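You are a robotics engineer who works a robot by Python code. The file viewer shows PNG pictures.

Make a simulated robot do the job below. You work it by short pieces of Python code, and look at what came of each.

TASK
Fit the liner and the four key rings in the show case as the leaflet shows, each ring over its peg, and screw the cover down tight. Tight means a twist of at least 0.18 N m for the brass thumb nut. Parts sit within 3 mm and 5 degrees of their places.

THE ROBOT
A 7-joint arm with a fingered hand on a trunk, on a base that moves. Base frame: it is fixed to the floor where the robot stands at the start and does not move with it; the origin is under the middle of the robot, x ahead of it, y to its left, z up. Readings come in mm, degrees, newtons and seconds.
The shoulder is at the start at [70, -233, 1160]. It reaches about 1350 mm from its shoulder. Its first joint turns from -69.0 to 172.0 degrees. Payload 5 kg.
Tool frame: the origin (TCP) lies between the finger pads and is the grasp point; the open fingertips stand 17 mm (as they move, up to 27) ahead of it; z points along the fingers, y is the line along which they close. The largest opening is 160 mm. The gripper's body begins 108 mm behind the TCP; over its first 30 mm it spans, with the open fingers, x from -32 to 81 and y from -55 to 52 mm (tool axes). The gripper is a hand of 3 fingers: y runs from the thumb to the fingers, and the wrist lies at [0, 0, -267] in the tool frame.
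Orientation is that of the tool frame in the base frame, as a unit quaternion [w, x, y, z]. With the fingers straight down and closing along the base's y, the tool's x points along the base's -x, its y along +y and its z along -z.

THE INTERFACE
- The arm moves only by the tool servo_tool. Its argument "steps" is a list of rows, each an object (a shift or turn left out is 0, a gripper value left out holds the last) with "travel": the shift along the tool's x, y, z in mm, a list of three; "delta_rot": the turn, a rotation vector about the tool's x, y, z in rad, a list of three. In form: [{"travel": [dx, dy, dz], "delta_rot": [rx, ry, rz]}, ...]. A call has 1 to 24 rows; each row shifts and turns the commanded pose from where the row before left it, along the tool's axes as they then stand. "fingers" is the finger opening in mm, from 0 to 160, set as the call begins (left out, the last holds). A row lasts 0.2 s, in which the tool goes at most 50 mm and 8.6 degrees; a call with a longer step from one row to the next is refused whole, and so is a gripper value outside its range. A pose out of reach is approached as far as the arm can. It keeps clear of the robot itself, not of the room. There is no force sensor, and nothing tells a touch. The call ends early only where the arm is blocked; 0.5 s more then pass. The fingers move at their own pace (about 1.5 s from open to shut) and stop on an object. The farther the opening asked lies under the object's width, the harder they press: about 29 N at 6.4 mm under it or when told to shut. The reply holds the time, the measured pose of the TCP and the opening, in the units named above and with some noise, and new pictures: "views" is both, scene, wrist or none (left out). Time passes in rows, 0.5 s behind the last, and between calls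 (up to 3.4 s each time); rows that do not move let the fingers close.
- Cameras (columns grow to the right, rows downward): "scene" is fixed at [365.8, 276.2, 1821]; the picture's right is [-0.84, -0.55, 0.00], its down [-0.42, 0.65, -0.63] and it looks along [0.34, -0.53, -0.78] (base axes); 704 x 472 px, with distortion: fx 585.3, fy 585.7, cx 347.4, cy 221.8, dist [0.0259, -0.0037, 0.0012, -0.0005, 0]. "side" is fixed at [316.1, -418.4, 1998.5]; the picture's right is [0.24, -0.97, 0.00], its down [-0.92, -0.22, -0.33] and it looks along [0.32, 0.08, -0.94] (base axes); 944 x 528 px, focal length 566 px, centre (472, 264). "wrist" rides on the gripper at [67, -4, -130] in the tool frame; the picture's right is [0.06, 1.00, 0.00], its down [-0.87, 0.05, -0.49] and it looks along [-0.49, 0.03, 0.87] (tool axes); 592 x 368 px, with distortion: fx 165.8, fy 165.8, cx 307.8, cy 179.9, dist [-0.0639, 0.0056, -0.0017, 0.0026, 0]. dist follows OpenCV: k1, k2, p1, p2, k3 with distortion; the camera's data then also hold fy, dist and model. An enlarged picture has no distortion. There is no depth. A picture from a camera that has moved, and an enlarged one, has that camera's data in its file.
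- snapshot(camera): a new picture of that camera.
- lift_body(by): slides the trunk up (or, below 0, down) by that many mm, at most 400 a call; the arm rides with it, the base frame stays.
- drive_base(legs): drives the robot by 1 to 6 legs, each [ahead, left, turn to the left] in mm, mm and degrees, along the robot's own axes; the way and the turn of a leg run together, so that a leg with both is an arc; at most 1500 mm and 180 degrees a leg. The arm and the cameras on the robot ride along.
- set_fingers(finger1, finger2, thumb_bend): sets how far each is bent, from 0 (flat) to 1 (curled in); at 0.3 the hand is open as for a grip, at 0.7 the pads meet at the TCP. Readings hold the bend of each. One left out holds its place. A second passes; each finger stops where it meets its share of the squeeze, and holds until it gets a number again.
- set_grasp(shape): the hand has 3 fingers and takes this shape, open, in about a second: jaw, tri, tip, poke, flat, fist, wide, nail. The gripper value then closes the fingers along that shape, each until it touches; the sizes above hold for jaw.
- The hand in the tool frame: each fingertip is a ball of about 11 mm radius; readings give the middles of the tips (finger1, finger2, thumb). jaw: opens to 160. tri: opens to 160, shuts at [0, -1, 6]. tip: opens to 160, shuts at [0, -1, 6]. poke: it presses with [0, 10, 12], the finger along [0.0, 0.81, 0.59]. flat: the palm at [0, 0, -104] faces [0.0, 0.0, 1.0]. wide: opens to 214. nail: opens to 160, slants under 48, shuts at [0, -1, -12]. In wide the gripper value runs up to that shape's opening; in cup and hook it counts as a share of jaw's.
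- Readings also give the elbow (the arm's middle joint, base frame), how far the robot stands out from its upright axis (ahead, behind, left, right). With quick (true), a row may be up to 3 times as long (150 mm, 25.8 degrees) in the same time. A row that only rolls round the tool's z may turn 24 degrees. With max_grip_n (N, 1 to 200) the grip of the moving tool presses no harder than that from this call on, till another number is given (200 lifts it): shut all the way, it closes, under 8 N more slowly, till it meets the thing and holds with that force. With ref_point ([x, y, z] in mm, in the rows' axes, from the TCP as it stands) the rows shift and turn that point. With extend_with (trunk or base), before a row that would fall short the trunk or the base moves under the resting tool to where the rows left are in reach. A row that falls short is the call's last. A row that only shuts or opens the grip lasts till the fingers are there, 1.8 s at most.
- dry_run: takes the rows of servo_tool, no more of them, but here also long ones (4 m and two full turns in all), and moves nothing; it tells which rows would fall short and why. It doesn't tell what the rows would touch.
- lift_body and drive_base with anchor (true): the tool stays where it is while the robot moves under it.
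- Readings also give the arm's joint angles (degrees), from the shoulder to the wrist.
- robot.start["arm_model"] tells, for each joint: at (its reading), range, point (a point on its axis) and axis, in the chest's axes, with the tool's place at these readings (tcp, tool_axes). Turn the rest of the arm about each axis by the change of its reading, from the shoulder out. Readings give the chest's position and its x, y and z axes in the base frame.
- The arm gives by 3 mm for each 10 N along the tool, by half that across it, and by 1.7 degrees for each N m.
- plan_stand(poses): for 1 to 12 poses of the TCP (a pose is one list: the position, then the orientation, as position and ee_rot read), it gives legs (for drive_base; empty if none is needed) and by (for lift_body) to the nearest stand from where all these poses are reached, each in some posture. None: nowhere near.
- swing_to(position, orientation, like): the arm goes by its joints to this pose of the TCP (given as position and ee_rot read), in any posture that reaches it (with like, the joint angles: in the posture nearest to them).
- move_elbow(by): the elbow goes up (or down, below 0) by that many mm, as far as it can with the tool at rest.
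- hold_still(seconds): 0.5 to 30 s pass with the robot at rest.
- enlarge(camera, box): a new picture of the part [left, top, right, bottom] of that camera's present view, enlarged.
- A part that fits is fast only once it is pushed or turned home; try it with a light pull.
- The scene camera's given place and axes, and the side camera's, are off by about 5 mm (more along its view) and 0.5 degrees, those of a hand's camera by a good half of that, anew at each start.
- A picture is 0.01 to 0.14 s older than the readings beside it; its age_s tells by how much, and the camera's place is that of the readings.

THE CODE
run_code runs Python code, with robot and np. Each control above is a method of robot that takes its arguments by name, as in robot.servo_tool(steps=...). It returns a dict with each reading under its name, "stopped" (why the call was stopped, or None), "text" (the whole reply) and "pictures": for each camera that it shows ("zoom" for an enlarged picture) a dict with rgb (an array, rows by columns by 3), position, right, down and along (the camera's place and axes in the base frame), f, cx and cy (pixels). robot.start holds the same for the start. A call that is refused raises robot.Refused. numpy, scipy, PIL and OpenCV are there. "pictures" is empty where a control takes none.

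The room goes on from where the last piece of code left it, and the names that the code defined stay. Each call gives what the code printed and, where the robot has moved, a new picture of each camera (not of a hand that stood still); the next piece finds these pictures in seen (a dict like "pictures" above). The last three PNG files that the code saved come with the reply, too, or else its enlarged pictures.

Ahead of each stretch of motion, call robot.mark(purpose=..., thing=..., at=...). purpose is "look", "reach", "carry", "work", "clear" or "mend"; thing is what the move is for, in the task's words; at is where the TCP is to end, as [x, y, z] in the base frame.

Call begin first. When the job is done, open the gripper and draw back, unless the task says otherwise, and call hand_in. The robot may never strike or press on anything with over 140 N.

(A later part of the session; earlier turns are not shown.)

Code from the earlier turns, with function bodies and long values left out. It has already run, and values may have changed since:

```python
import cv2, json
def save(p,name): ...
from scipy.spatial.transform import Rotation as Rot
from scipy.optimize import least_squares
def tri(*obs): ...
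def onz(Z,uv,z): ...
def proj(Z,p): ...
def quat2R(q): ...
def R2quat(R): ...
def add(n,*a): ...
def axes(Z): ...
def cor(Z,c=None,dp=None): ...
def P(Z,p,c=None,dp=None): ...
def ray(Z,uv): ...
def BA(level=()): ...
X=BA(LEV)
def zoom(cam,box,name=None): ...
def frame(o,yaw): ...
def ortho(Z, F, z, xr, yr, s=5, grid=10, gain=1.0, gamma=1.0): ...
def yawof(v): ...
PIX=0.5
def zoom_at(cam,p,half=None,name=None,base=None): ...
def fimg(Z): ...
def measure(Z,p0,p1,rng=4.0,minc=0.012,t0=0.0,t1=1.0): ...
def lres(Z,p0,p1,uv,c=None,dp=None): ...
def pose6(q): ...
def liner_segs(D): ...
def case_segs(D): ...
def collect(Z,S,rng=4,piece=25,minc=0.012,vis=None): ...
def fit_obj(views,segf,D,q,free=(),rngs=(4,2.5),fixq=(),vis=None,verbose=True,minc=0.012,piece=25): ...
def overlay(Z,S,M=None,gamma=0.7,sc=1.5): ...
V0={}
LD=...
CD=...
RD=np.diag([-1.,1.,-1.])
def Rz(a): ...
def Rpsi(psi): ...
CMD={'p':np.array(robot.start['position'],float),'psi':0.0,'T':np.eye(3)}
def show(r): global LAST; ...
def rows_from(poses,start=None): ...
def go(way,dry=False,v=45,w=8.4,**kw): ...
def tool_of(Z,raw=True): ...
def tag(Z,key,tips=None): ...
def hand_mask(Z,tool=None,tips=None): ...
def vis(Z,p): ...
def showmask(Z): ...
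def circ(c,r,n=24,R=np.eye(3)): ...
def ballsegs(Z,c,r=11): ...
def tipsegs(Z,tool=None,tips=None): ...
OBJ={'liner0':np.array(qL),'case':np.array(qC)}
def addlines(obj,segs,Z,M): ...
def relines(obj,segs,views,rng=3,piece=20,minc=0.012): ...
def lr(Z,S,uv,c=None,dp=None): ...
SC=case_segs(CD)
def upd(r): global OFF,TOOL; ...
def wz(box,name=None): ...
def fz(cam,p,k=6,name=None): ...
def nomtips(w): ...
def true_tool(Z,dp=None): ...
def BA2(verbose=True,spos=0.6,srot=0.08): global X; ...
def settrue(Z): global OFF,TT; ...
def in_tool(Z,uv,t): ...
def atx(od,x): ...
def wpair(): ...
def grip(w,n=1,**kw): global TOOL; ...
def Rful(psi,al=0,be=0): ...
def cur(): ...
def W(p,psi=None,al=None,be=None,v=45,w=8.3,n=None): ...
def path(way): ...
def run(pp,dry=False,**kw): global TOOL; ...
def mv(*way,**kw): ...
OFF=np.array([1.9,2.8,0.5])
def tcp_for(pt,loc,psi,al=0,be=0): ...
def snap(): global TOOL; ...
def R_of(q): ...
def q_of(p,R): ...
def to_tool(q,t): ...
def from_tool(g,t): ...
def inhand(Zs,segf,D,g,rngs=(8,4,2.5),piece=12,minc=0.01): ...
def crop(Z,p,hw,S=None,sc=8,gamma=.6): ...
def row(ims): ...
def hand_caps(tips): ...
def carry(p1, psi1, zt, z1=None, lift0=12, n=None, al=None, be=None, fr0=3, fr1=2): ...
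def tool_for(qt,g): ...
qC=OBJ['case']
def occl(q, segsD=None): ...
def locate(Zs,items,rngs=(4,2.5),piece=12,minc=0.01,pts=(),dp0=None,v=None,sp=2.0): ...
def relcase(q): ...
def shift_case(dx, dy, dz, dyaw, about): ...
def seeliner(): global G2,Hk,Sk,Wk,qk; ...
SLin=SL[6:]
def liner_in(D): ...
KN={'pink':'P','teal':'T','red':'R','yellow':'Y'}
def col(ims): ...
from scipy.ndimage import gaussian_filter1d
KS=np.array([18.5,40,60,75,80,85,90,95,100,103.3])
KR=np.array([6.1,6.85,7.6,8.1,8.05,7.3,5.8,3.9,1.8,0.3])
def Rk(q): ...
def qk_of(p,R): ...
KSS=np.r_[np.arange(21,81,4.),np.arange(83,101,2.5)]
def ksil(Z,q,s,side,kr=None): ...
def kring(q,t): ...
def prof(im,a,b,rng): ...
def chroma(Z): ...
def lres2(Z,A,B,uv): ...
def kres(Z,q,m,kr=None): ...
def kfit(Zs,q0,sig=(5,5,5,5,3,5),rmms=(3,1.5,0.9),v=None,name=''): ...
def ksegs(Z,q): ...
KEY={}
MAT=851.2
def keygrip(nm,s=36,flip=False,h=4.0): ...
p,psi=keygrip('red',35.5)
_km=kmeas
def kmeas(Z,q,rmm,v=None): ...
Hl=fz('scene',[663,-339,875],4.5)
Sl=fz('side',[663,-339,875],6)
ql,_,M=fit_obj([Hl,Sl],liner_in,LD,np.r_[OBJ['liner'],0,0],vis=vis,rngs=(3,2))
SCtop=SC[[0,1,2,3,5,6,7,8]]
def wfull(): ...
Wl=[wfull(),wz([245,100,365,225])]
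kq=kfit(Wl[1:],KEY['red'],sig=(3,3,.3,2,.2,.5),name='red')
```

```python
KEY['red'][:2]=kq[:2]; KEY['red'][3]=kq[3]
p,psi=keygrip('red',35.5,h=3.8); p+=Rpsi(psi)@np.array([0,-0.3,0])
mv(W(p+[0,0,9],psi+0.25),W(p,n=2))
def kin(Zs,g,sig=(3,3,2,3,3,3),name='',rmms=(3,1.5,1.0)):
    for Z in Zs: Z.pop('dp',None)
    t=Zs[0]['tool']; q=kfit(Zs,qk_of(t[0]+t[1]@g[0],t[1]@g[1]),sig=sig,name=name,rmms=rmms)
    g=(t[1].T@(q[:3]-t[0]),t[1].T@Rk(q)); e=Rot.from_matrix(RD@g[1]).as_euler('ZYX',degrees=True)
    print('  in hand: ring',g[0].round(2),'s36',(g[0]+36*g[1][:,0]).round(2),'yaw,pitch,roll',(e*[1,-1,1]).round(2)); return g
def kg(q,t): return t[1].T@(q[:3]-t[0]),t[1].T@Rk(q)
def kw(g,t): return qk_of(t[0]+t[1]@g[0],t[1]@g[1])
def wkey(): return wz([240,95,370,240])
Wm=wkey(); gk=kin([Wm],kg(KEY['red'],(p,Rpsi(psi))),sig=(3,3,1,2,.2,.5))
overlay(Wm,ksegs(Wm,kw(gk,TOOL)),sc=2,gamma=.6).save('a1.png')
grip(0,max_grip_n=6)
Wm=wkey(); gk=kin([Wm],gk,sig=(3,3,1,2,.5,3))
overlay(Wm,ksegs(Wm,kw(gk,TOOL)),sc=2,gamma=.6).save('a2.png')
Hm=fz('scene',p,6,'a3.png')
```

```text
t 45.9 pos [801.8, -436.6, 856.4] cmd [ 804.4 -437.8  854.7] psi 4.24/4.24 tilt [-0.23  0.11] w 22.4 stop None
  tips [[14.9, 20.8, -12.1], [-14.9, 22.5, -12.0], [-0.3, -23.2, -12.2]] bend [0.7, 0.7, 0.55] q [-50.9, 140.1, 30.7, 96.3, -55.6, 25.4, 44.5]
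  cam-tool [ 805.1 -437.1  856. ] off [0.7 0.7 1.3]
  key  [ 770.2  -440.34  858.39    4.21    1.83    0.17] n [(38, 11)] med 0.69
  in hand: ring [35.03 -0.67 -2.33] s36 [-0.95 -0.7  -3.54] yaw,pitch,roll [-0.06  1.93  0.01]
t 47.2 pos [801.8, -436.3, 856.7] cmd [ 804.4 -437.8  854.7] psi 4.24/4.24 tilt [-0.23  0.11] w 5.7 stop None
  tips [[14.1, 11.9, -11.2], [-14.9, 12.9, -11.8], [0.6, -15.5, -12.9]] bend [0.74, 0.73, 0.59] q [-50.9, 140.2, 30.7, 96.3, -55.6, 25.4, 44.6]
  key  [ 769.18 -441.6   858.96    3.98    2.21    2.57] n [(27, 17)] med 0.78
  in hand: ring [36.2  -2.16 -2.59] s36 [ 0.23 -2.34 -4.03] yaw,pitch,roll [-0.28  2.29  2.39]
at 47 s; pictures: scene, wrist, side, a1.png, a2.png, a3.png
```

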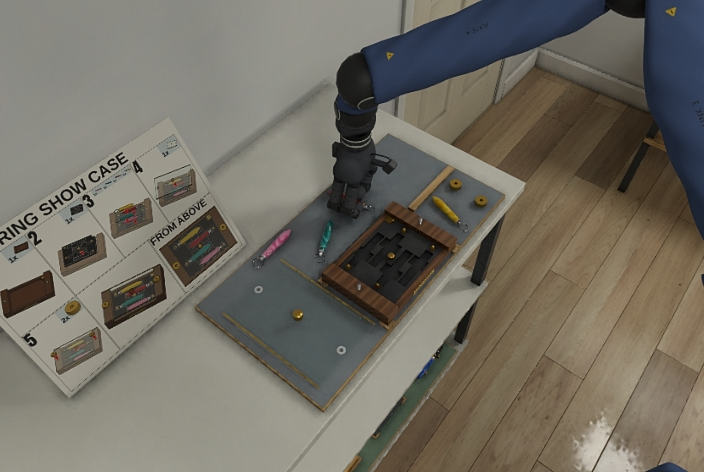

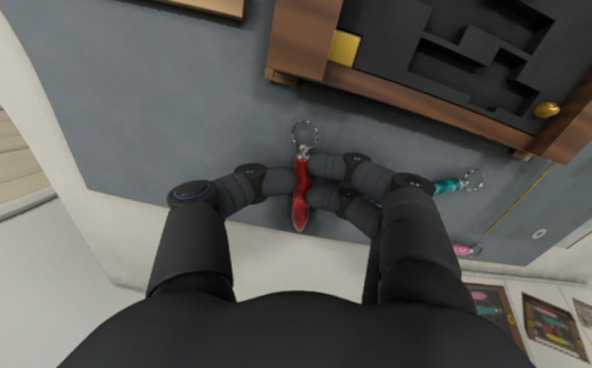

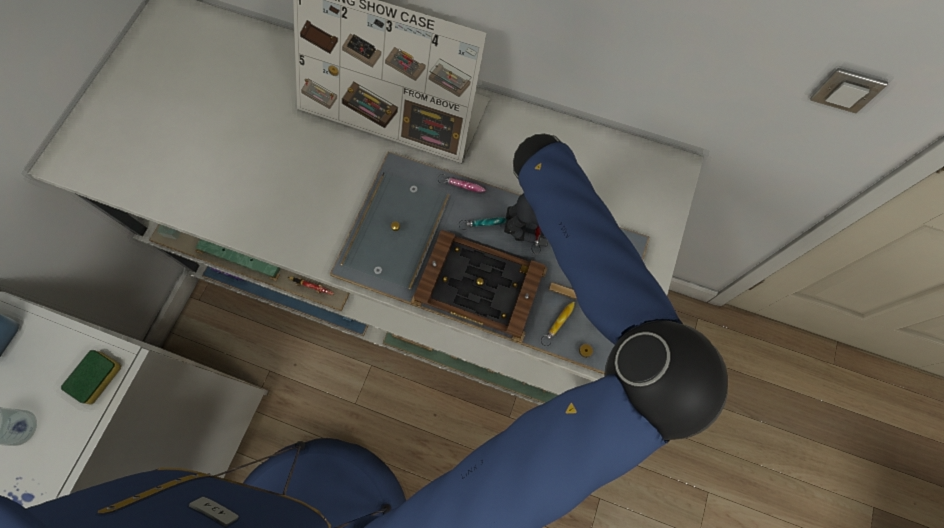

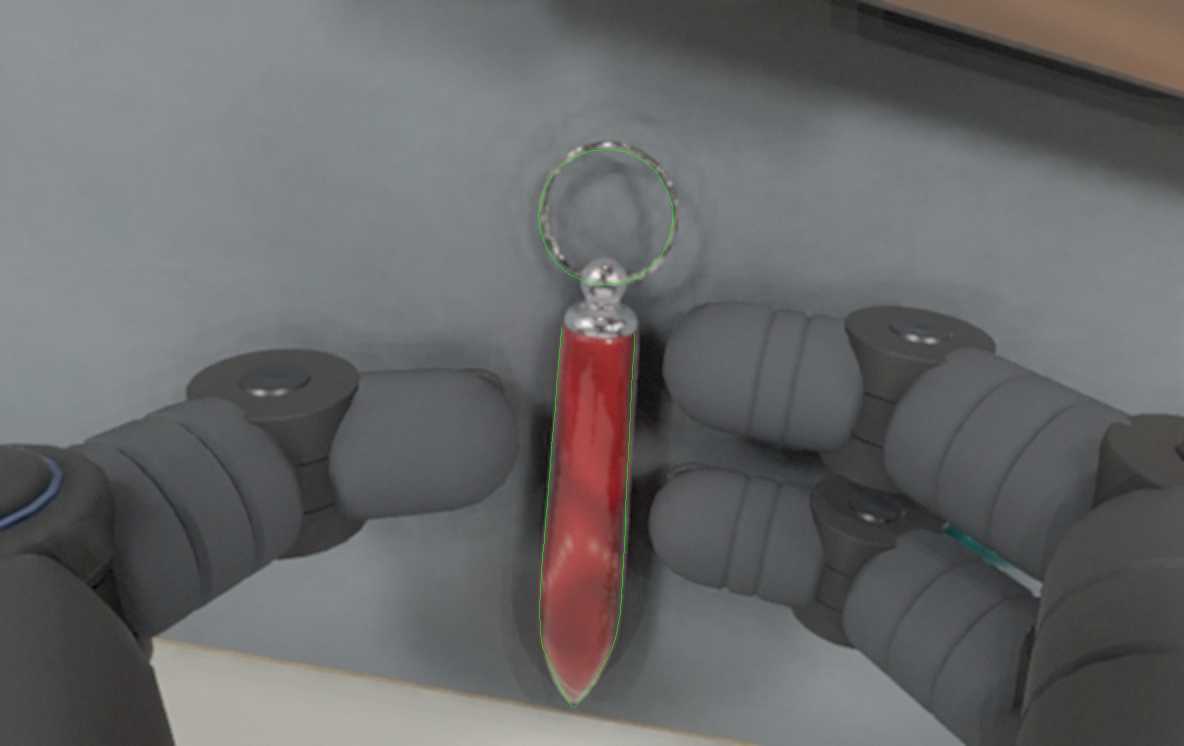

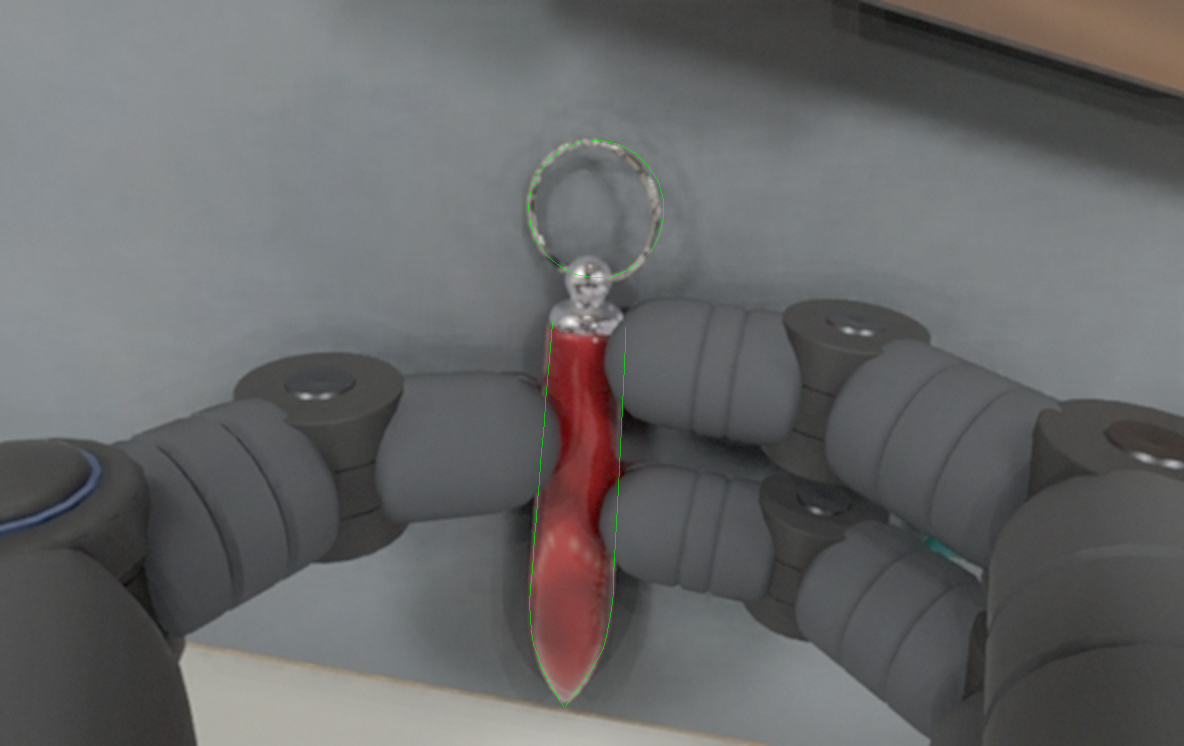

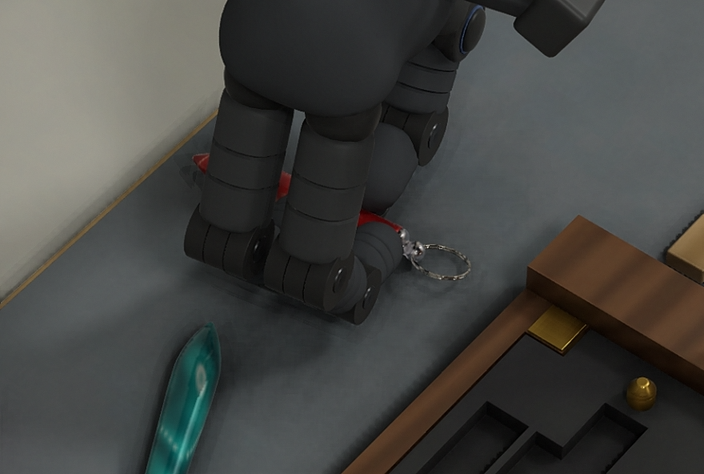

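```python
def energy(Z,sc):
    if 'E' not in Z:
        g=cv2.cvtColor(Z['rgb'],cv2.COLOR_RGB2GRAY); kk=int(sc*5)//2*2+3
        Z['E']=np.minimum(np.abs(g.astype(np.float32)-cv2.medianBlur(g,kk))/255,0.12).astype(np.float32)
    return Z['E']
def kmeas(Z,q,rmm,v=None):
    v=v or vis; C=chroma(Z); E=[];Rg=[]; sc=Z['f']/((q[:3]+40*Rk(q)[:,0]-cor(Z)[0])@cor(Z)[1][:,2]); rng=max(1.5,rmm*sc)
    for side in(1,-1):
        sd=np.full(len(KSS),side); A=ksil(Z,q,KSS-1.2,sd);B=ksil(Z,q,KSS+1.2,sd)
        for s,a,b in zip(KSS,A,B):
            if not(v(Z,a) and v(Z,b)): continue
            ua,ub=P(Z,a),P(Z,b); pr=prof(C,ua,ub,rng)
            if pr is None: continue
            ss,n,y=pr; sg=np.sign((P(Z,q[:3]+s*Rk(q)[:,0])-(ua+ub)/2)@n)
            g=gaussian_filter1d(y,3,order=1)*4*sg; i=np.argmax(np.where(abs(ss)<=rng,g,-9))
            if g[i]>0.012 and g[i]>=g[i-1] and g[i]>=g[i+1]: E.append((s,side,(ua+ub)/2+ss[i]*n))
    for t in np.radians(np.arange(32,329,8.)):
        a,b=kring(q,np.array([t-.13,t+.13]))
        if not(v(Z,a) and v(Z,b)): continue
        ua,ub=P(Z,a),P(Z,b); pr=prof(energy(Z,sc),ua,ub,rng)
        if pr is None: continue
        ss,n,y=pr; g=gaussian_filter1d(y,max(2,0.45*sc*4)); i=np.argmax(np.where(abs(ss)<=rng,g,-9))
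        if g[i]>0.025 and g[i]>=g[i-1] and g[i]>=g[i+1]: Rg.append((t,(ua+ub)/2+ss[i]*n))
    return [np.array(a) for a in zip(*E)] if E else None,[np.array(a) for a in zip(*Rg)] if Rg else None,sc
def kres(Z,q,m,kr=None):
    E,Rg,sc=m; r=[]
    if E: r.append(lres2(Z,ksil(Z,q,E[0]-1.2,E[1],KR-0.25),ksil(Z,q,E[0]+1.2,E[1],KR-0.25),E[2])/max(0.9,0.3*sc))
    if Rg: r.append(lres2(Z,kring(q,Rg[0]-.13),kring(q,Rg[0]+.13),Rg[1])/max(0.4,0.12*sc))
    return np.concatenate(r) if r else np.zeros(0)
for nm in KN: kfit([V0[nm,'scene'],V0[nm,'side']],KEY[nm],name=nm,sig=(5,5,5,5,3,20))
Wn=[wfull(),wkey()]
locate(Wn,[(qC,SCtop),(OBJ['liner'],SLin)],dp0=np.r_[CMD['p']+OFF-TOOL[0],0,0,0],rngs=(4,2.5))
Hm=fz('scene',p,6); Sm=fz('side',p,6); Hm['tool']=Sm['tool']=TT
q0=kw(gk,TT)
for r0 in(0,12,-12):
    q0[5]=r0
    kq=kfit([Wn[1]],q0,sig=(3,3,1,2,.5,20),name='wrist')
    kq=kfit([Hm],q0,sig=(3,3,.2,.5,.2,20),name='scene')
kq=kfit([Wn[1],Hm],kq,sig=(3,3,1,2,.5,20),name='both')
row([crop(Hm,kq[:3],45,ksegs(Hm,kq),7),crop(Wn[1],kq[:3],45,ksegs(Wn[1],kq),7)]).save('a1.png')
```

```text
key pink [ 888.11 -196.01  857.11  -94.94    3.68    0.52] n [(46, 38), (40, 38)] med 0.8
  key teal [ 789.67 -270.97  856.85  -70.      2.95    2.33] n [(43, 38), (43, 38)] med 0.74
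  key red [ 770.63 -435.25  856.73    4.54    2.55   -1.29] n [(46, 38), (46, 38)] med 0.71
  key yellow [ 578.48 -499.13  856.22  -22.41    2.96   -0.33] n [(45, 38), (44, 36)] med 0.7
  locate n 35 med 0.09 inl 0.97 dp [ 0.76  3.73 -1.36] [-0.02  0.01 -0.09]
  TRUE [ 805.88 -433.17  854.96] psi 4.18 tilt [-0.09  0.15] OFF [1.53 4.6  0.26]
  key wrist [ 770.17 -438.59  857.94    4.29    2.31   20.28] n [(26, 38)] med 0.46
  key scene [ 770.64 -437.78  857.6     3.79    2.27   21.2 ] n [(1, 38)] med 0.77
  key wrist [ 770.19 -438.59  857.83    4.3     2.35   19.98] n [(27, 38)] med 0.41
  key scene [ 770.59 -437.8   857.6     3.85    2.24   21.28] n [(1, 38)] med 0.76
  key wrist [ 770.18 -438.59  857.91    4.3     2.32   20.26] n [(26, 38)] med 0.46
  key scene [ 770.57 -437.8   857.6     3.83    2.25   21.27] n [(1, 38)] med 0.7
  key both [ 770.43 -438.57  856.87    4.31    2.85   20.63] n [(26, 38), (1, 36)] med 0.66
at 47 s; pictures: a1.png
```

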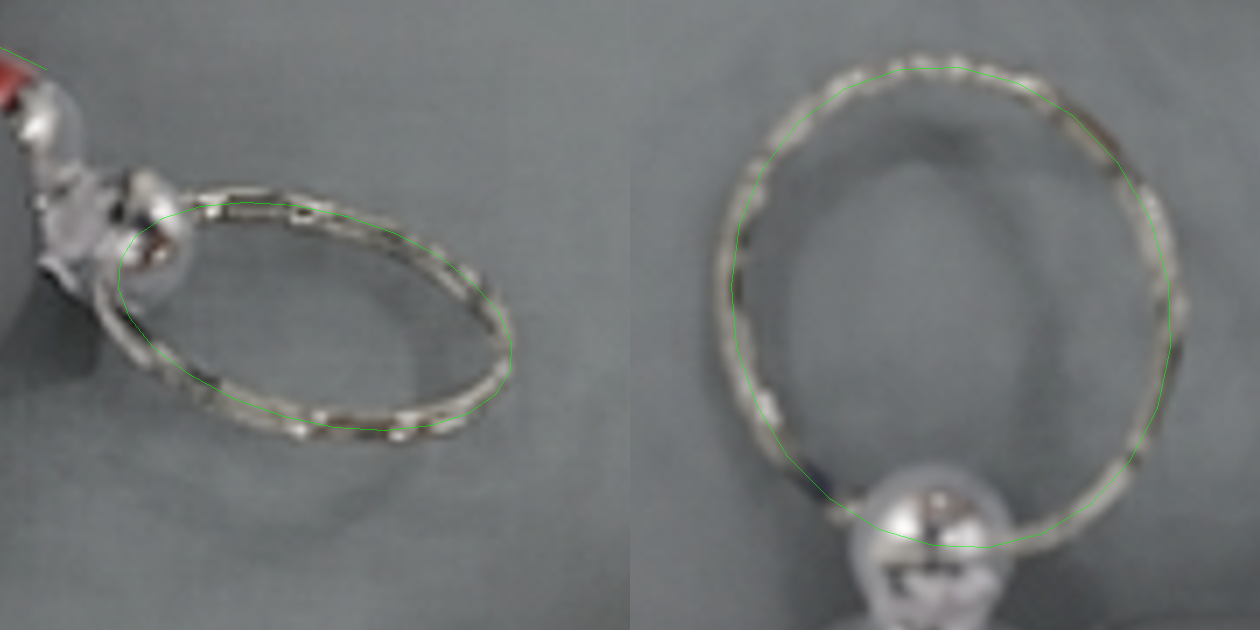

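```python
robot.mark(purpose='mend',thing='red key ring',at=(CMD['p']+OFF+Rpsi(psi)@np.array([0,2.4,0])).tolist())
gk=kg(kq,TT)
p=CMD['p']+OFF+Rpsi(psi)@np.array([0,2.4,0])
mv(W(None),W(p),fingers=16)
g0=(gk[0]-[0,2.4,0],gk[1])
Wm=wkey(); gk=kin([Wm],g0,sig=(3,3,.7,2,.5,20))
if gk[0][1]<-3.5:
    grip(0,max_grip_n=6)
    g0=(np.array([gk[0][0],-2.3,gk[0][2]]),gk[1]@Rot.from_euler('x',-15,degrees=True).as_matrix())
    Wm=wkey(); gk=kin([Wm],g0,sig=(3,3,.7,2,.5,20))
overlay(Wm,ksegs(Wm,kw(gk,TOOL)),sc=2,gamma=.6).save('a2.png')
Hm=fz('scene',p,6,'a3.png')
```

```text
t 48.7 pos [802.4, -436.1, 854.3] cmd [ 804.2 -435.4  854.7] psi 4.24/4.24 tilt [-0.23  0.11] w 14.8 stop None
  tips [[14.8, 17.6, -10.9], [-14.9, 17.4, -11.8], [-0.3, -21.0, -12.8]] bend [0.71, 0.71, 0.57] q [-51.0, 140.2, 30.8, 96.5, -55.6, 25.2, 44.8]
  cam-tool [ 804.3 -434.3  855. ] off [0.2 1.1 0.3]
  key  [ 769.33 -441.75  858.71    4.14    2.33   20.12] n [(34, 38)] med 0.45
  in hand: ring [35.39 -5.   -3.78] s36 [-0.58 -5.1  -5.31] yaw,pitch,roll [-0.16  2.45 20.03]
t 50.4 pos [802.8, -436.0, 854.7] cmd [ 804.2 -435.4  854.7] psi 4.24/4.24 tilt [-0.23  0.11] w 7.5 stop None
  tips [[15.2, 13.0, -11.5], [-15.6, 13.9, -12.4], [0.0, -16.4, -12.9]] bend [0.73, 0.73, 0.59] q [-51.0, 140.2, 30.8, 96.5, -55.6, 25.3, 44.8]
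  key  [ 769.27 -438.84  859.08    4.99    2.33  -11.98] n [(26, 38)] med 0.42
  in hand: ring [35.72 -1.97 -3.64] s36 [-0.24 -1.54 -5.18] yaw,pitch,roll [  0.69   2.44 -12.08]
at 50 s; pictures: scene, wrist, side, a2.png, a3.png
```

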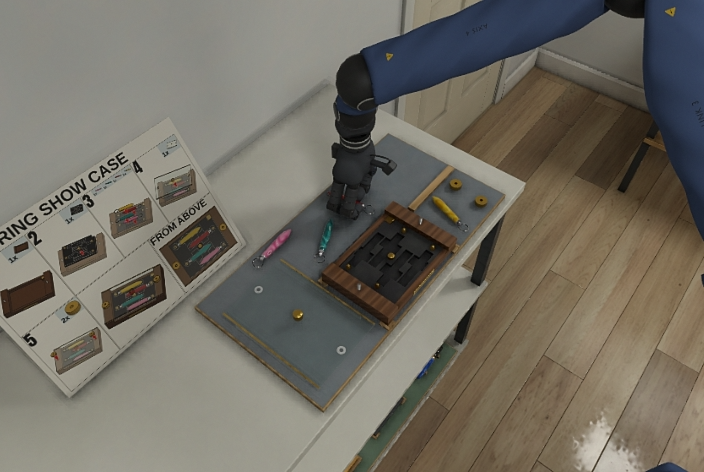

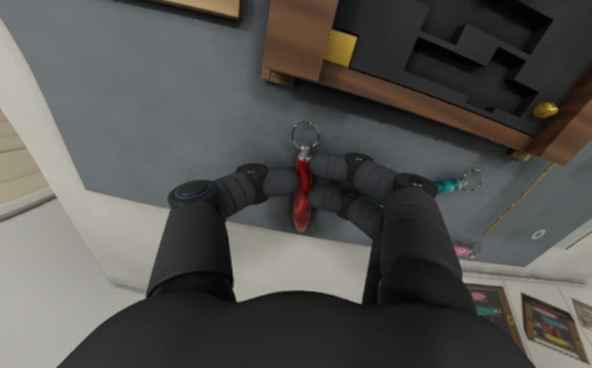

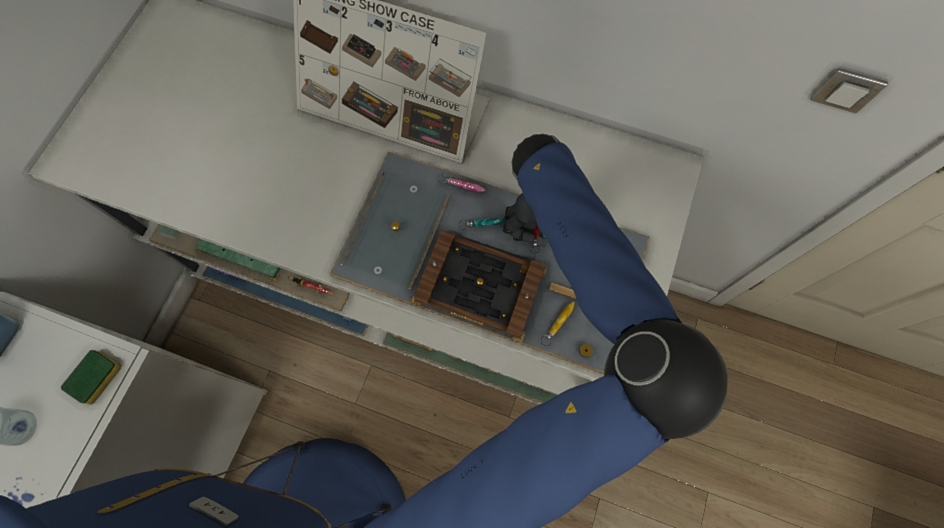

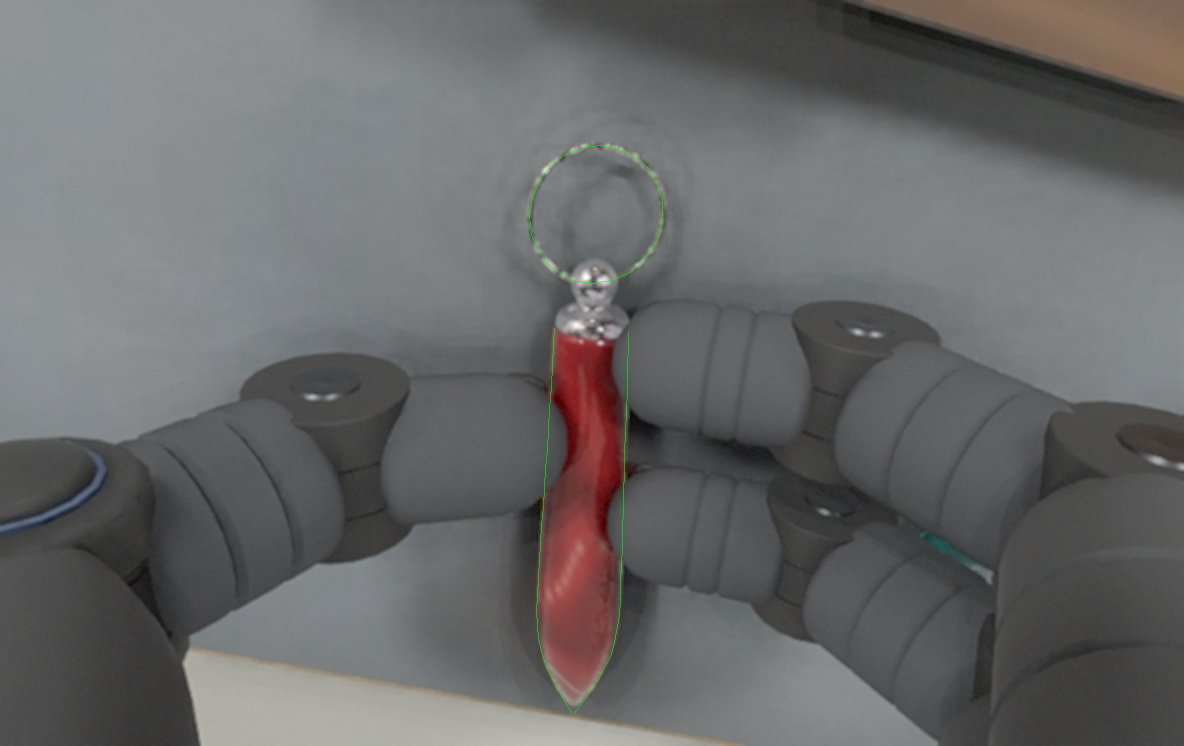

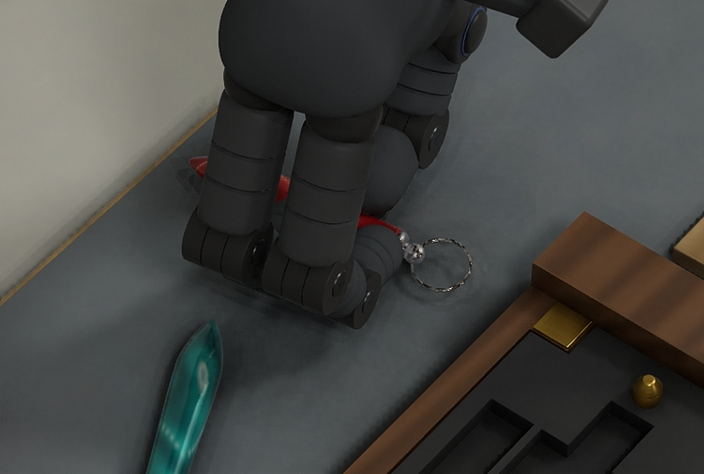

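```python
ROW={'yellow':(51.67,1),'red':(19.27,-1),'teal':(-19.27,1),'pink':(-51.67,-1)}
def seat(nm):
    x,s=ROW[nm]; ql=OBJ['liner']; p=ql[:3]+Rz(ql[3]-180)@np.array([x,s*70.0,0.9]); return np.r_[p,ql[3]-180-90*s,0,0]
def place_pose(nm,g,al,be,dz,psi_near):
    # tool pose that puts the held key ring over its seat, the middle of its body dz above it
    qs=seat(nm); psi=psi_near
    for _ in range(4):
        ax=Rful(psi,al,be)@g[1][:,0]; psi+=(qs[3]-yawof(ax)+180)%360-180
    R=Rful(psi,al,be); m=qs[:3]+36*Rk(qs)[:,0]+[0,0,dz]
    return m-R@(g[0]+36*g[1][:,0]),psi
robot.mark(purpose='carry',thing='red key ring',at=place_pose('red',gk,0,0,5,84)[0].tolist())
p=CMD['p']+OFF
mv(W(p+[0,0,16],n=2))
Wm=wkey(); gk=kin([Wm],gk,sig=(3,3,2,2,2,20))
overlay(Wm,ksegs(Wm,kw(gk,TOOL)),sc=2,gamma=.6).save('a2.png')
Hm=fz('scene',p+[0,0,16],6,'a3.png')
for al in(-7,7):
    pp_,ps_=place_pose('red',gk,al,0,5,84); print(al,pp_,ps_,kw(gk,(pp_,Rful(ps_,al,0))))
```

```text
t 51.2 pos [803.0, -435.7, 870.8] cmd [ 804.2 -435.4  870.7] psi 4.36/4.24 tilt [-0.23  0.11] w 7.1 stop None
  tips [[15.2, 13.0, -11.5], [-15.6, 13.9, -12.4], [0.0, -16.4, -12.9]] bend [0.73, 0.73, 0.59] q [-49.8, 140.4, 30.8, 96.4, -56.3, 26.3, 44.5]
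  cam-tool [ 805.7 -434.7  871.2] off [1.5 0.7 0.5]
  key  [ 770.23 -439.44  874.06    5.01    2.35  -11.64] n [(28, 38)] med 0.5
  in hand: ring [35.74 -2.04 -2.87] s36 [-0.23 -1.65 -4.37] yaw,pitch,roll [  0.63   2.39 -11.74]
-7 [ 675.757 -374.95   872.579] 83.54548346344615 [ 674.102 -410.729  875.18    83.881    2.445   -4.733]
7 [ 676.815 -375.059  872.178] 82.96360002706928 [ 674.102 -410.733  875.277   83.881    2.291  -18.744]
at 51 s; pictures: scene, wrist, side, a2.png, a3.png
```

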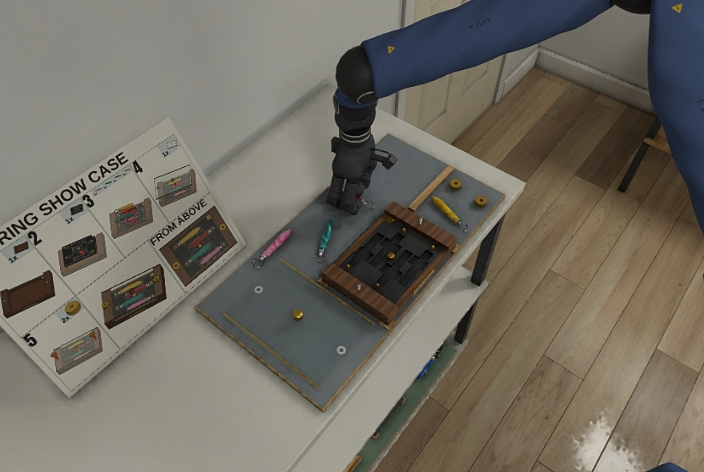

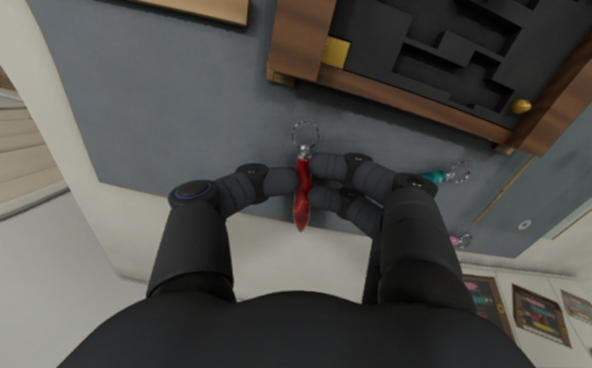

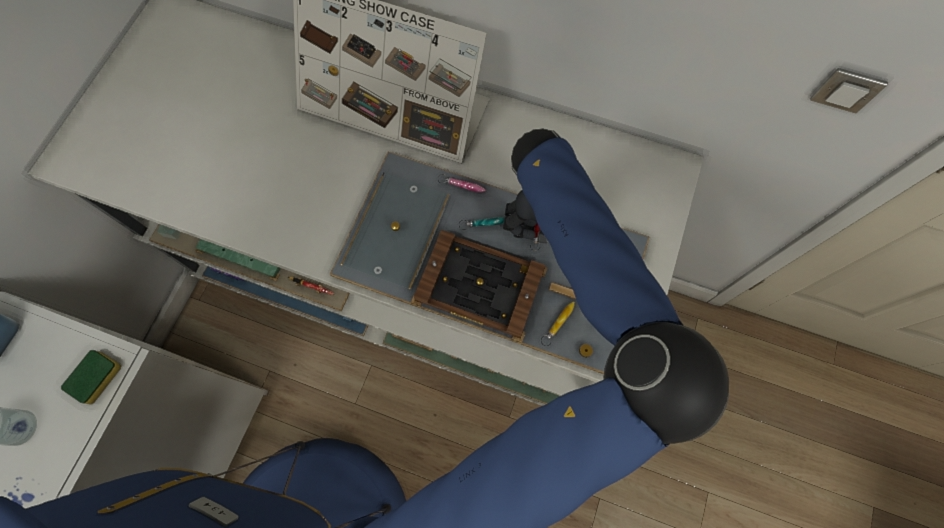

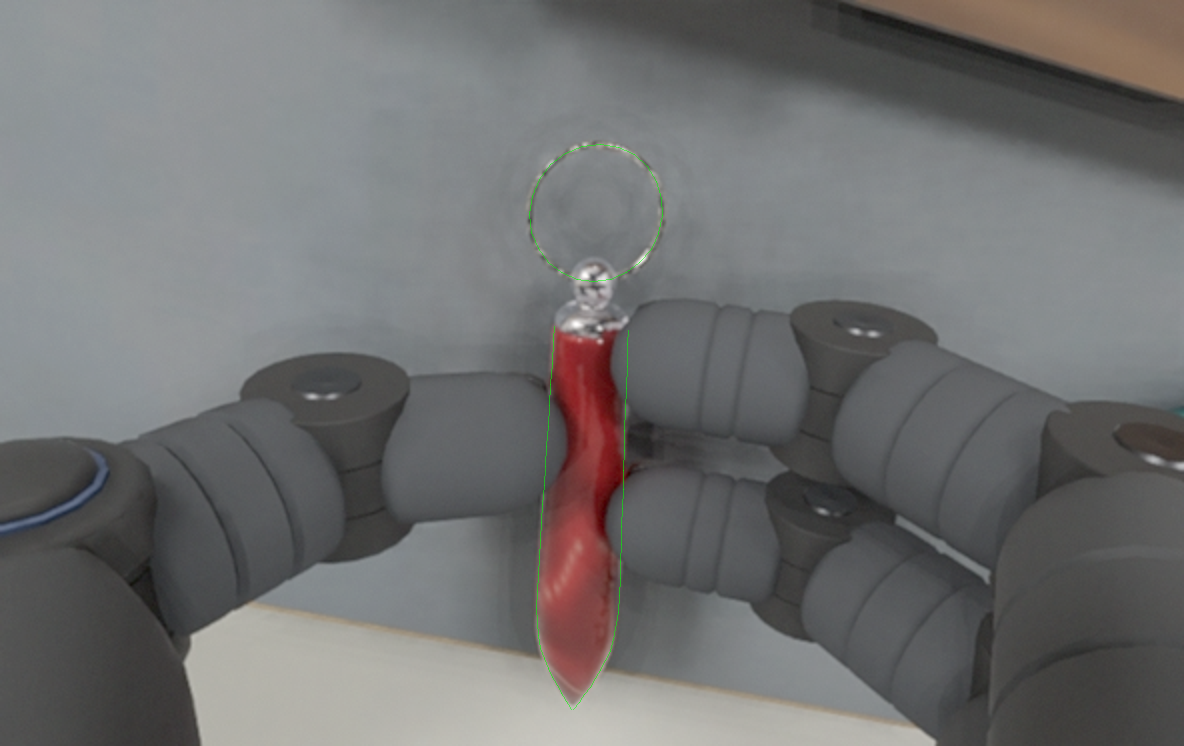

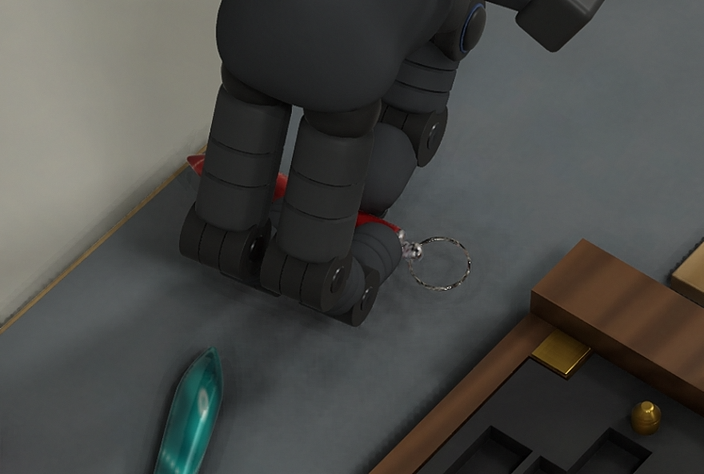

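```python
def relseat(nm,q):
    qs=seat(nm); R=Rk(qs); f=lambda s:(R.T@(q[:3]+s*Rk(q)[:,0]-qs[:3])-[s,0,0]).round(2)
    print('  vs seat: ring',f(0),'s36',f(36),'s77',f(77),'yaw %.2f pitch %.2f roll %.1f'%((q[3]-qs[3]+180)%360-180,q[4],q[5]))
def keyvis(q):
    def v(Z,p):
        if not vis(Z,p): return False
        o=cor(Z)[0]; d=p-o; d/=np.linalg.norm(d)
        for qq in q:
            c=qq[:3]+np.arange(0,104,4.)[:,None]*Rk(qq)[:,0]; dist=np.linalg.norm(np.cross(c-o,d),axis=1)
            if (dist<np.r_[12.5,12,10,[10.]*23]).any(): return False
        return True
    return v
PLACED={}
def seekey(nm,held=True):
    global Wn,Hn,gk,kq
    Wn=[wz([160,10,460,290]),wkey()]
    if held: gk=kin(Wn[1:],gk,sig=(2,2,.5,2,1,10),rmms=(2,1.0))
    pred=CMD['p']+OFF-TOOL[0]; q0=kw(gk,(TOOL[0]+pred,TOOL[1]))
    locate(Wn,[(qC,SCtop),(OBJ['liner'],SLin)],dp0=np.r_[pred,0,0,0],rngs=(5,3,2),v=keyvis([q0]+list(PLACED.values())))
    kq=kw(gk,TT); relseat(nm,kq)
    Hn=fz('scene',seat(nm)[:3]+30*Rk(seat(nm))[:,0],6); Hn['tool']=TT
    overlay(Wn[1],np.r_[ksegs(Wn[1],kq),pose6(OBJ['liner'])(SLin)],sc=2,gamma=.6).save('a1.png')
    overlay(Hn,ksegs(Hn,kq),sc=2,gamma=.6).save('a2.png')
p,psi=place_pose('red',gk,-7,0,17,84)
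OFF=np.array([1.2,4.0,0.7])
pp=carry(p,psi,913,lift0=0,al=-7,fr0=3,fr1=2)
if 'every row' in run(pp,dry=True)['text']:
    run(pp); seekey('red')
```

```text
every row is in reach
fingertips at the last pose, as now bent (base frame): [[660.0, -391.0, 898.0], [662.0, -362.0, 898.0], [690.0, -380.0, 895.0]]
t 54.1 pos [674.5, -377.8, 884.7] cmd [ 674.6 -379.   883.9] psi 83.35/83.55 tilt [-7.01  0.65] w 7.0 stop None
  tips [[15.2, 13.0, -11.5], [-15.6, 13.9, -12.4], [0.0, -16.4, -12.9]] bend [0.73, 0.73, 0.59] q [-43.6, 138.2, 30.9, 112.4, -59.2, 27.7, -25.0]
  cam-tool [ 675.  -376.1  885. ] off [0.4 2.9 1.1]
  key  [ 673.19 -411.71  887.62   83.45    3.31   -3.33] n [(28, 38)] med 0.48
  in hand: ring [35.62 -2.09 -2.89] s36 [-0.32 -1.7  -4.92] yaw,pitch,roll [  0.62   3.24 -10.49]
  locate n 100 med 0.13 inl 1.0 dp [-1.94  1.87 -0.78] [ 0.   -0.08  0.05]
  TRUE [ 673.15 -374.19  884.23] psi 83.29 tilt [-7.01  0.85] OFF [-1.41  4.76  0.36]
  vs seat: ring [ 0.62  2.79 15.11] s36 [ 0.56  2.55 17.2 ] s77 [ 0.49  2.28 19.57] yaw -0.38 pitch 3.32 roll -3.4
at 54 s; pictures: scene, wrist, side, a1.png, a2.png
```

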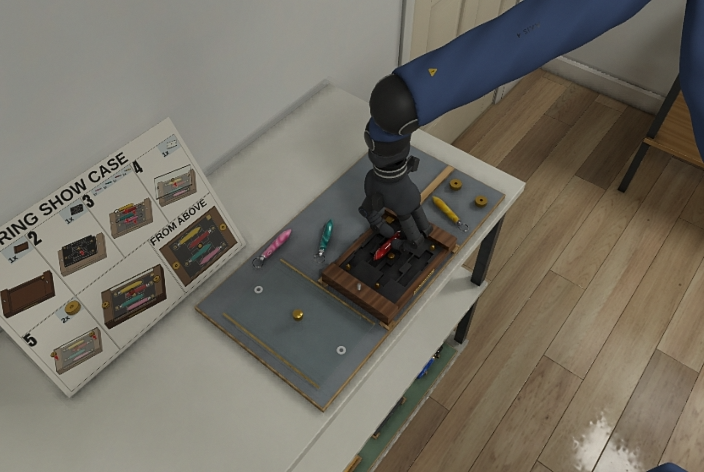

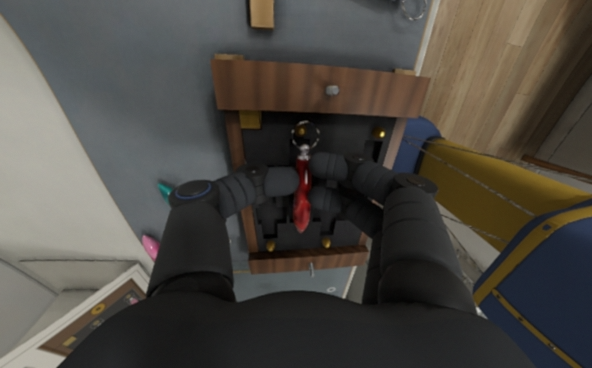

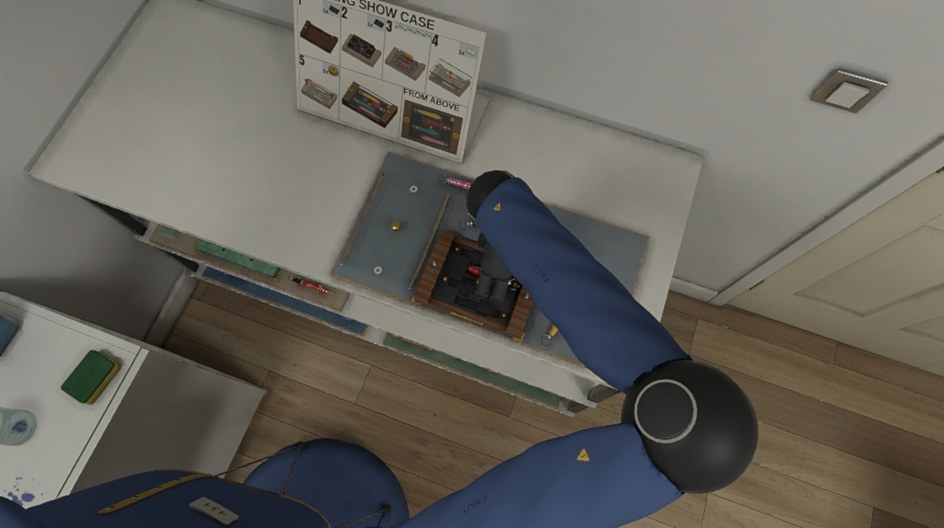

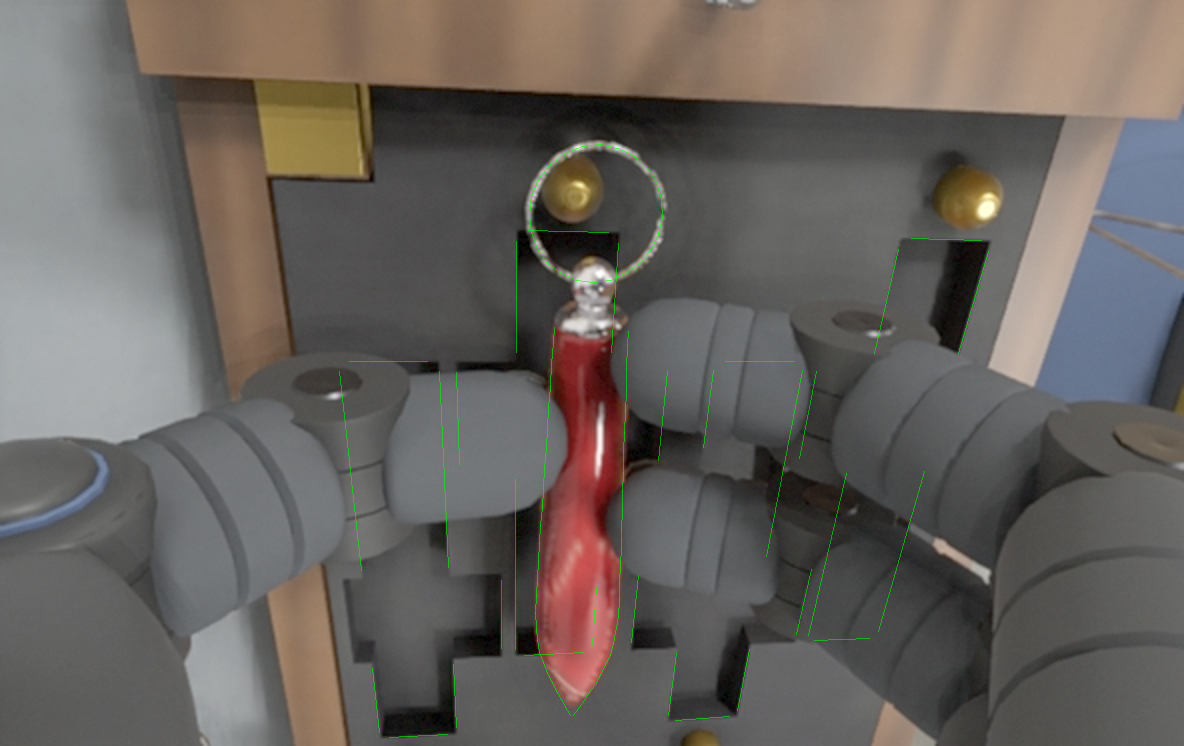

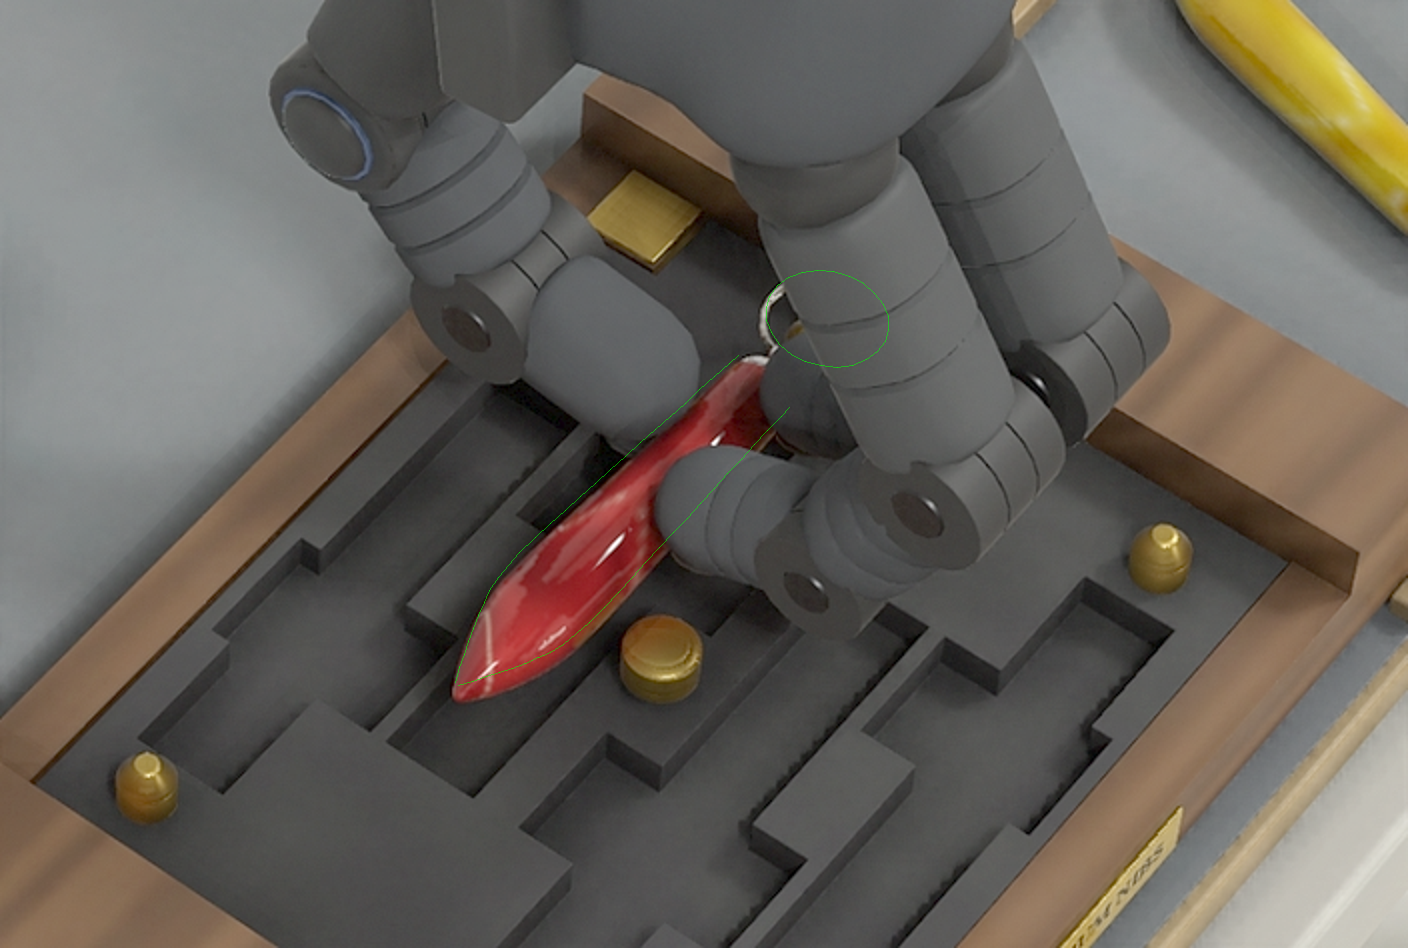

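```python
kq=kfit([Wn[1],Hn],kq,sig=(2,2,2,2,3,10),name='both'); gk=kg(kq,TT); relseat('red',kq); print(gk[0]+36*gk[1][:,0])
def down_to(nm,al,be,ztcp,first=6):
    R=TT[1]; dpsi=(seat(nm)[3]-kq[3]+180)%360-180
    qs=seat(nm); m=kq[:3]+45*Rk(kq)[:,0]; ms=qs[:3]+45*Rk(qs)[:,0]
    p=CMD['p']+OFF; p=m+Rz(dpsi)@(p-m)+(ms-m); p[2]=OBJ['liner'][2]+ztcp
    mv(W(p+[0,0,first],CMD['psi']+dpsi,al,be),W(p,n=2))
down_to('red',-7,0,2.0,8)
seekey('red')
kq=kfit([Wn[1],Hn],kq,sig=(2,2,2,2,3,10),name='both'); relseat('red',kq)
```

```text
key both [ 671.28 -409.43  885.08   83.47    4.01    1.33] n [(28, 38), (19, 4)] med 0.8
  vs seat: ring [ 1.03  2.94 13.37] s36 [ 0.94  2.69 15.88] s77 [ 0.84  2.4  18.75] yaw -0.41 pitch 4.01 roll 1.3
[-0.701 -1.717 -3.602]
t 55.4 pos [674.7, -377.5, 872.8] cmd [ 677.1 -380.2  872.5] psi 83.75/83.95 tilt [-7.09  0.71] w 7.0 stop None
  tips [[15.2, 13.0, -11.5], [-15.6, 13.9, -12.4], [0.0, -16.4, -12.9]] bend [0.73, 0.73, 0.59] q [-44.6, 138.3, 30.6, 112.0, -58.5, 27.0, -25.6]
  cam-tool [ 676.8 -377.9  874.4] off [-0.4  2.2  1.9]
  key  [ 675.37 -413.49  877.16   84.16    3.06   -0.01] n [(25, 38)] med 0.51
  in hand: ring [35.5  -2.03 -3.06] s36 [-0.45 -1.61 -4.97] yaw,pitch,roll [ 0.67  3.04 -7.19]
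  locate n 89 med 0.14 inl 1.0 dp [-0.8   2.37 -1.47] [ 0.08 -0.04 -0.08]
  TRUE [ 676.16 -375.37  872.98] psi 83.80 tilt [-7.07  0.8 ] OFF [-0.98  4.79  0.52]
  vs seat: ring [-0.09 -0.62  4.02] s36 [-0.15 -0.49  5.99] s77 [-0.21 -0.34  8.24] yaw 0.21 pitch 3.14 roll -0.0
  key both [ 674.63 -410.63  874.54   84.11    3.43    3.07] n [(25, 38), (24, 4)] med 0.75
  vs seat: ring [ 0.19 -0.52  2.82] s36 [ 0.12 -0.37  4.98] s77 [ 0.05 -0.21  7.43] yaw 0.23 pitch 3.43 roll 3.1
at 55 s; pictures: scene, wrist, side, a1.png, a2.png
```

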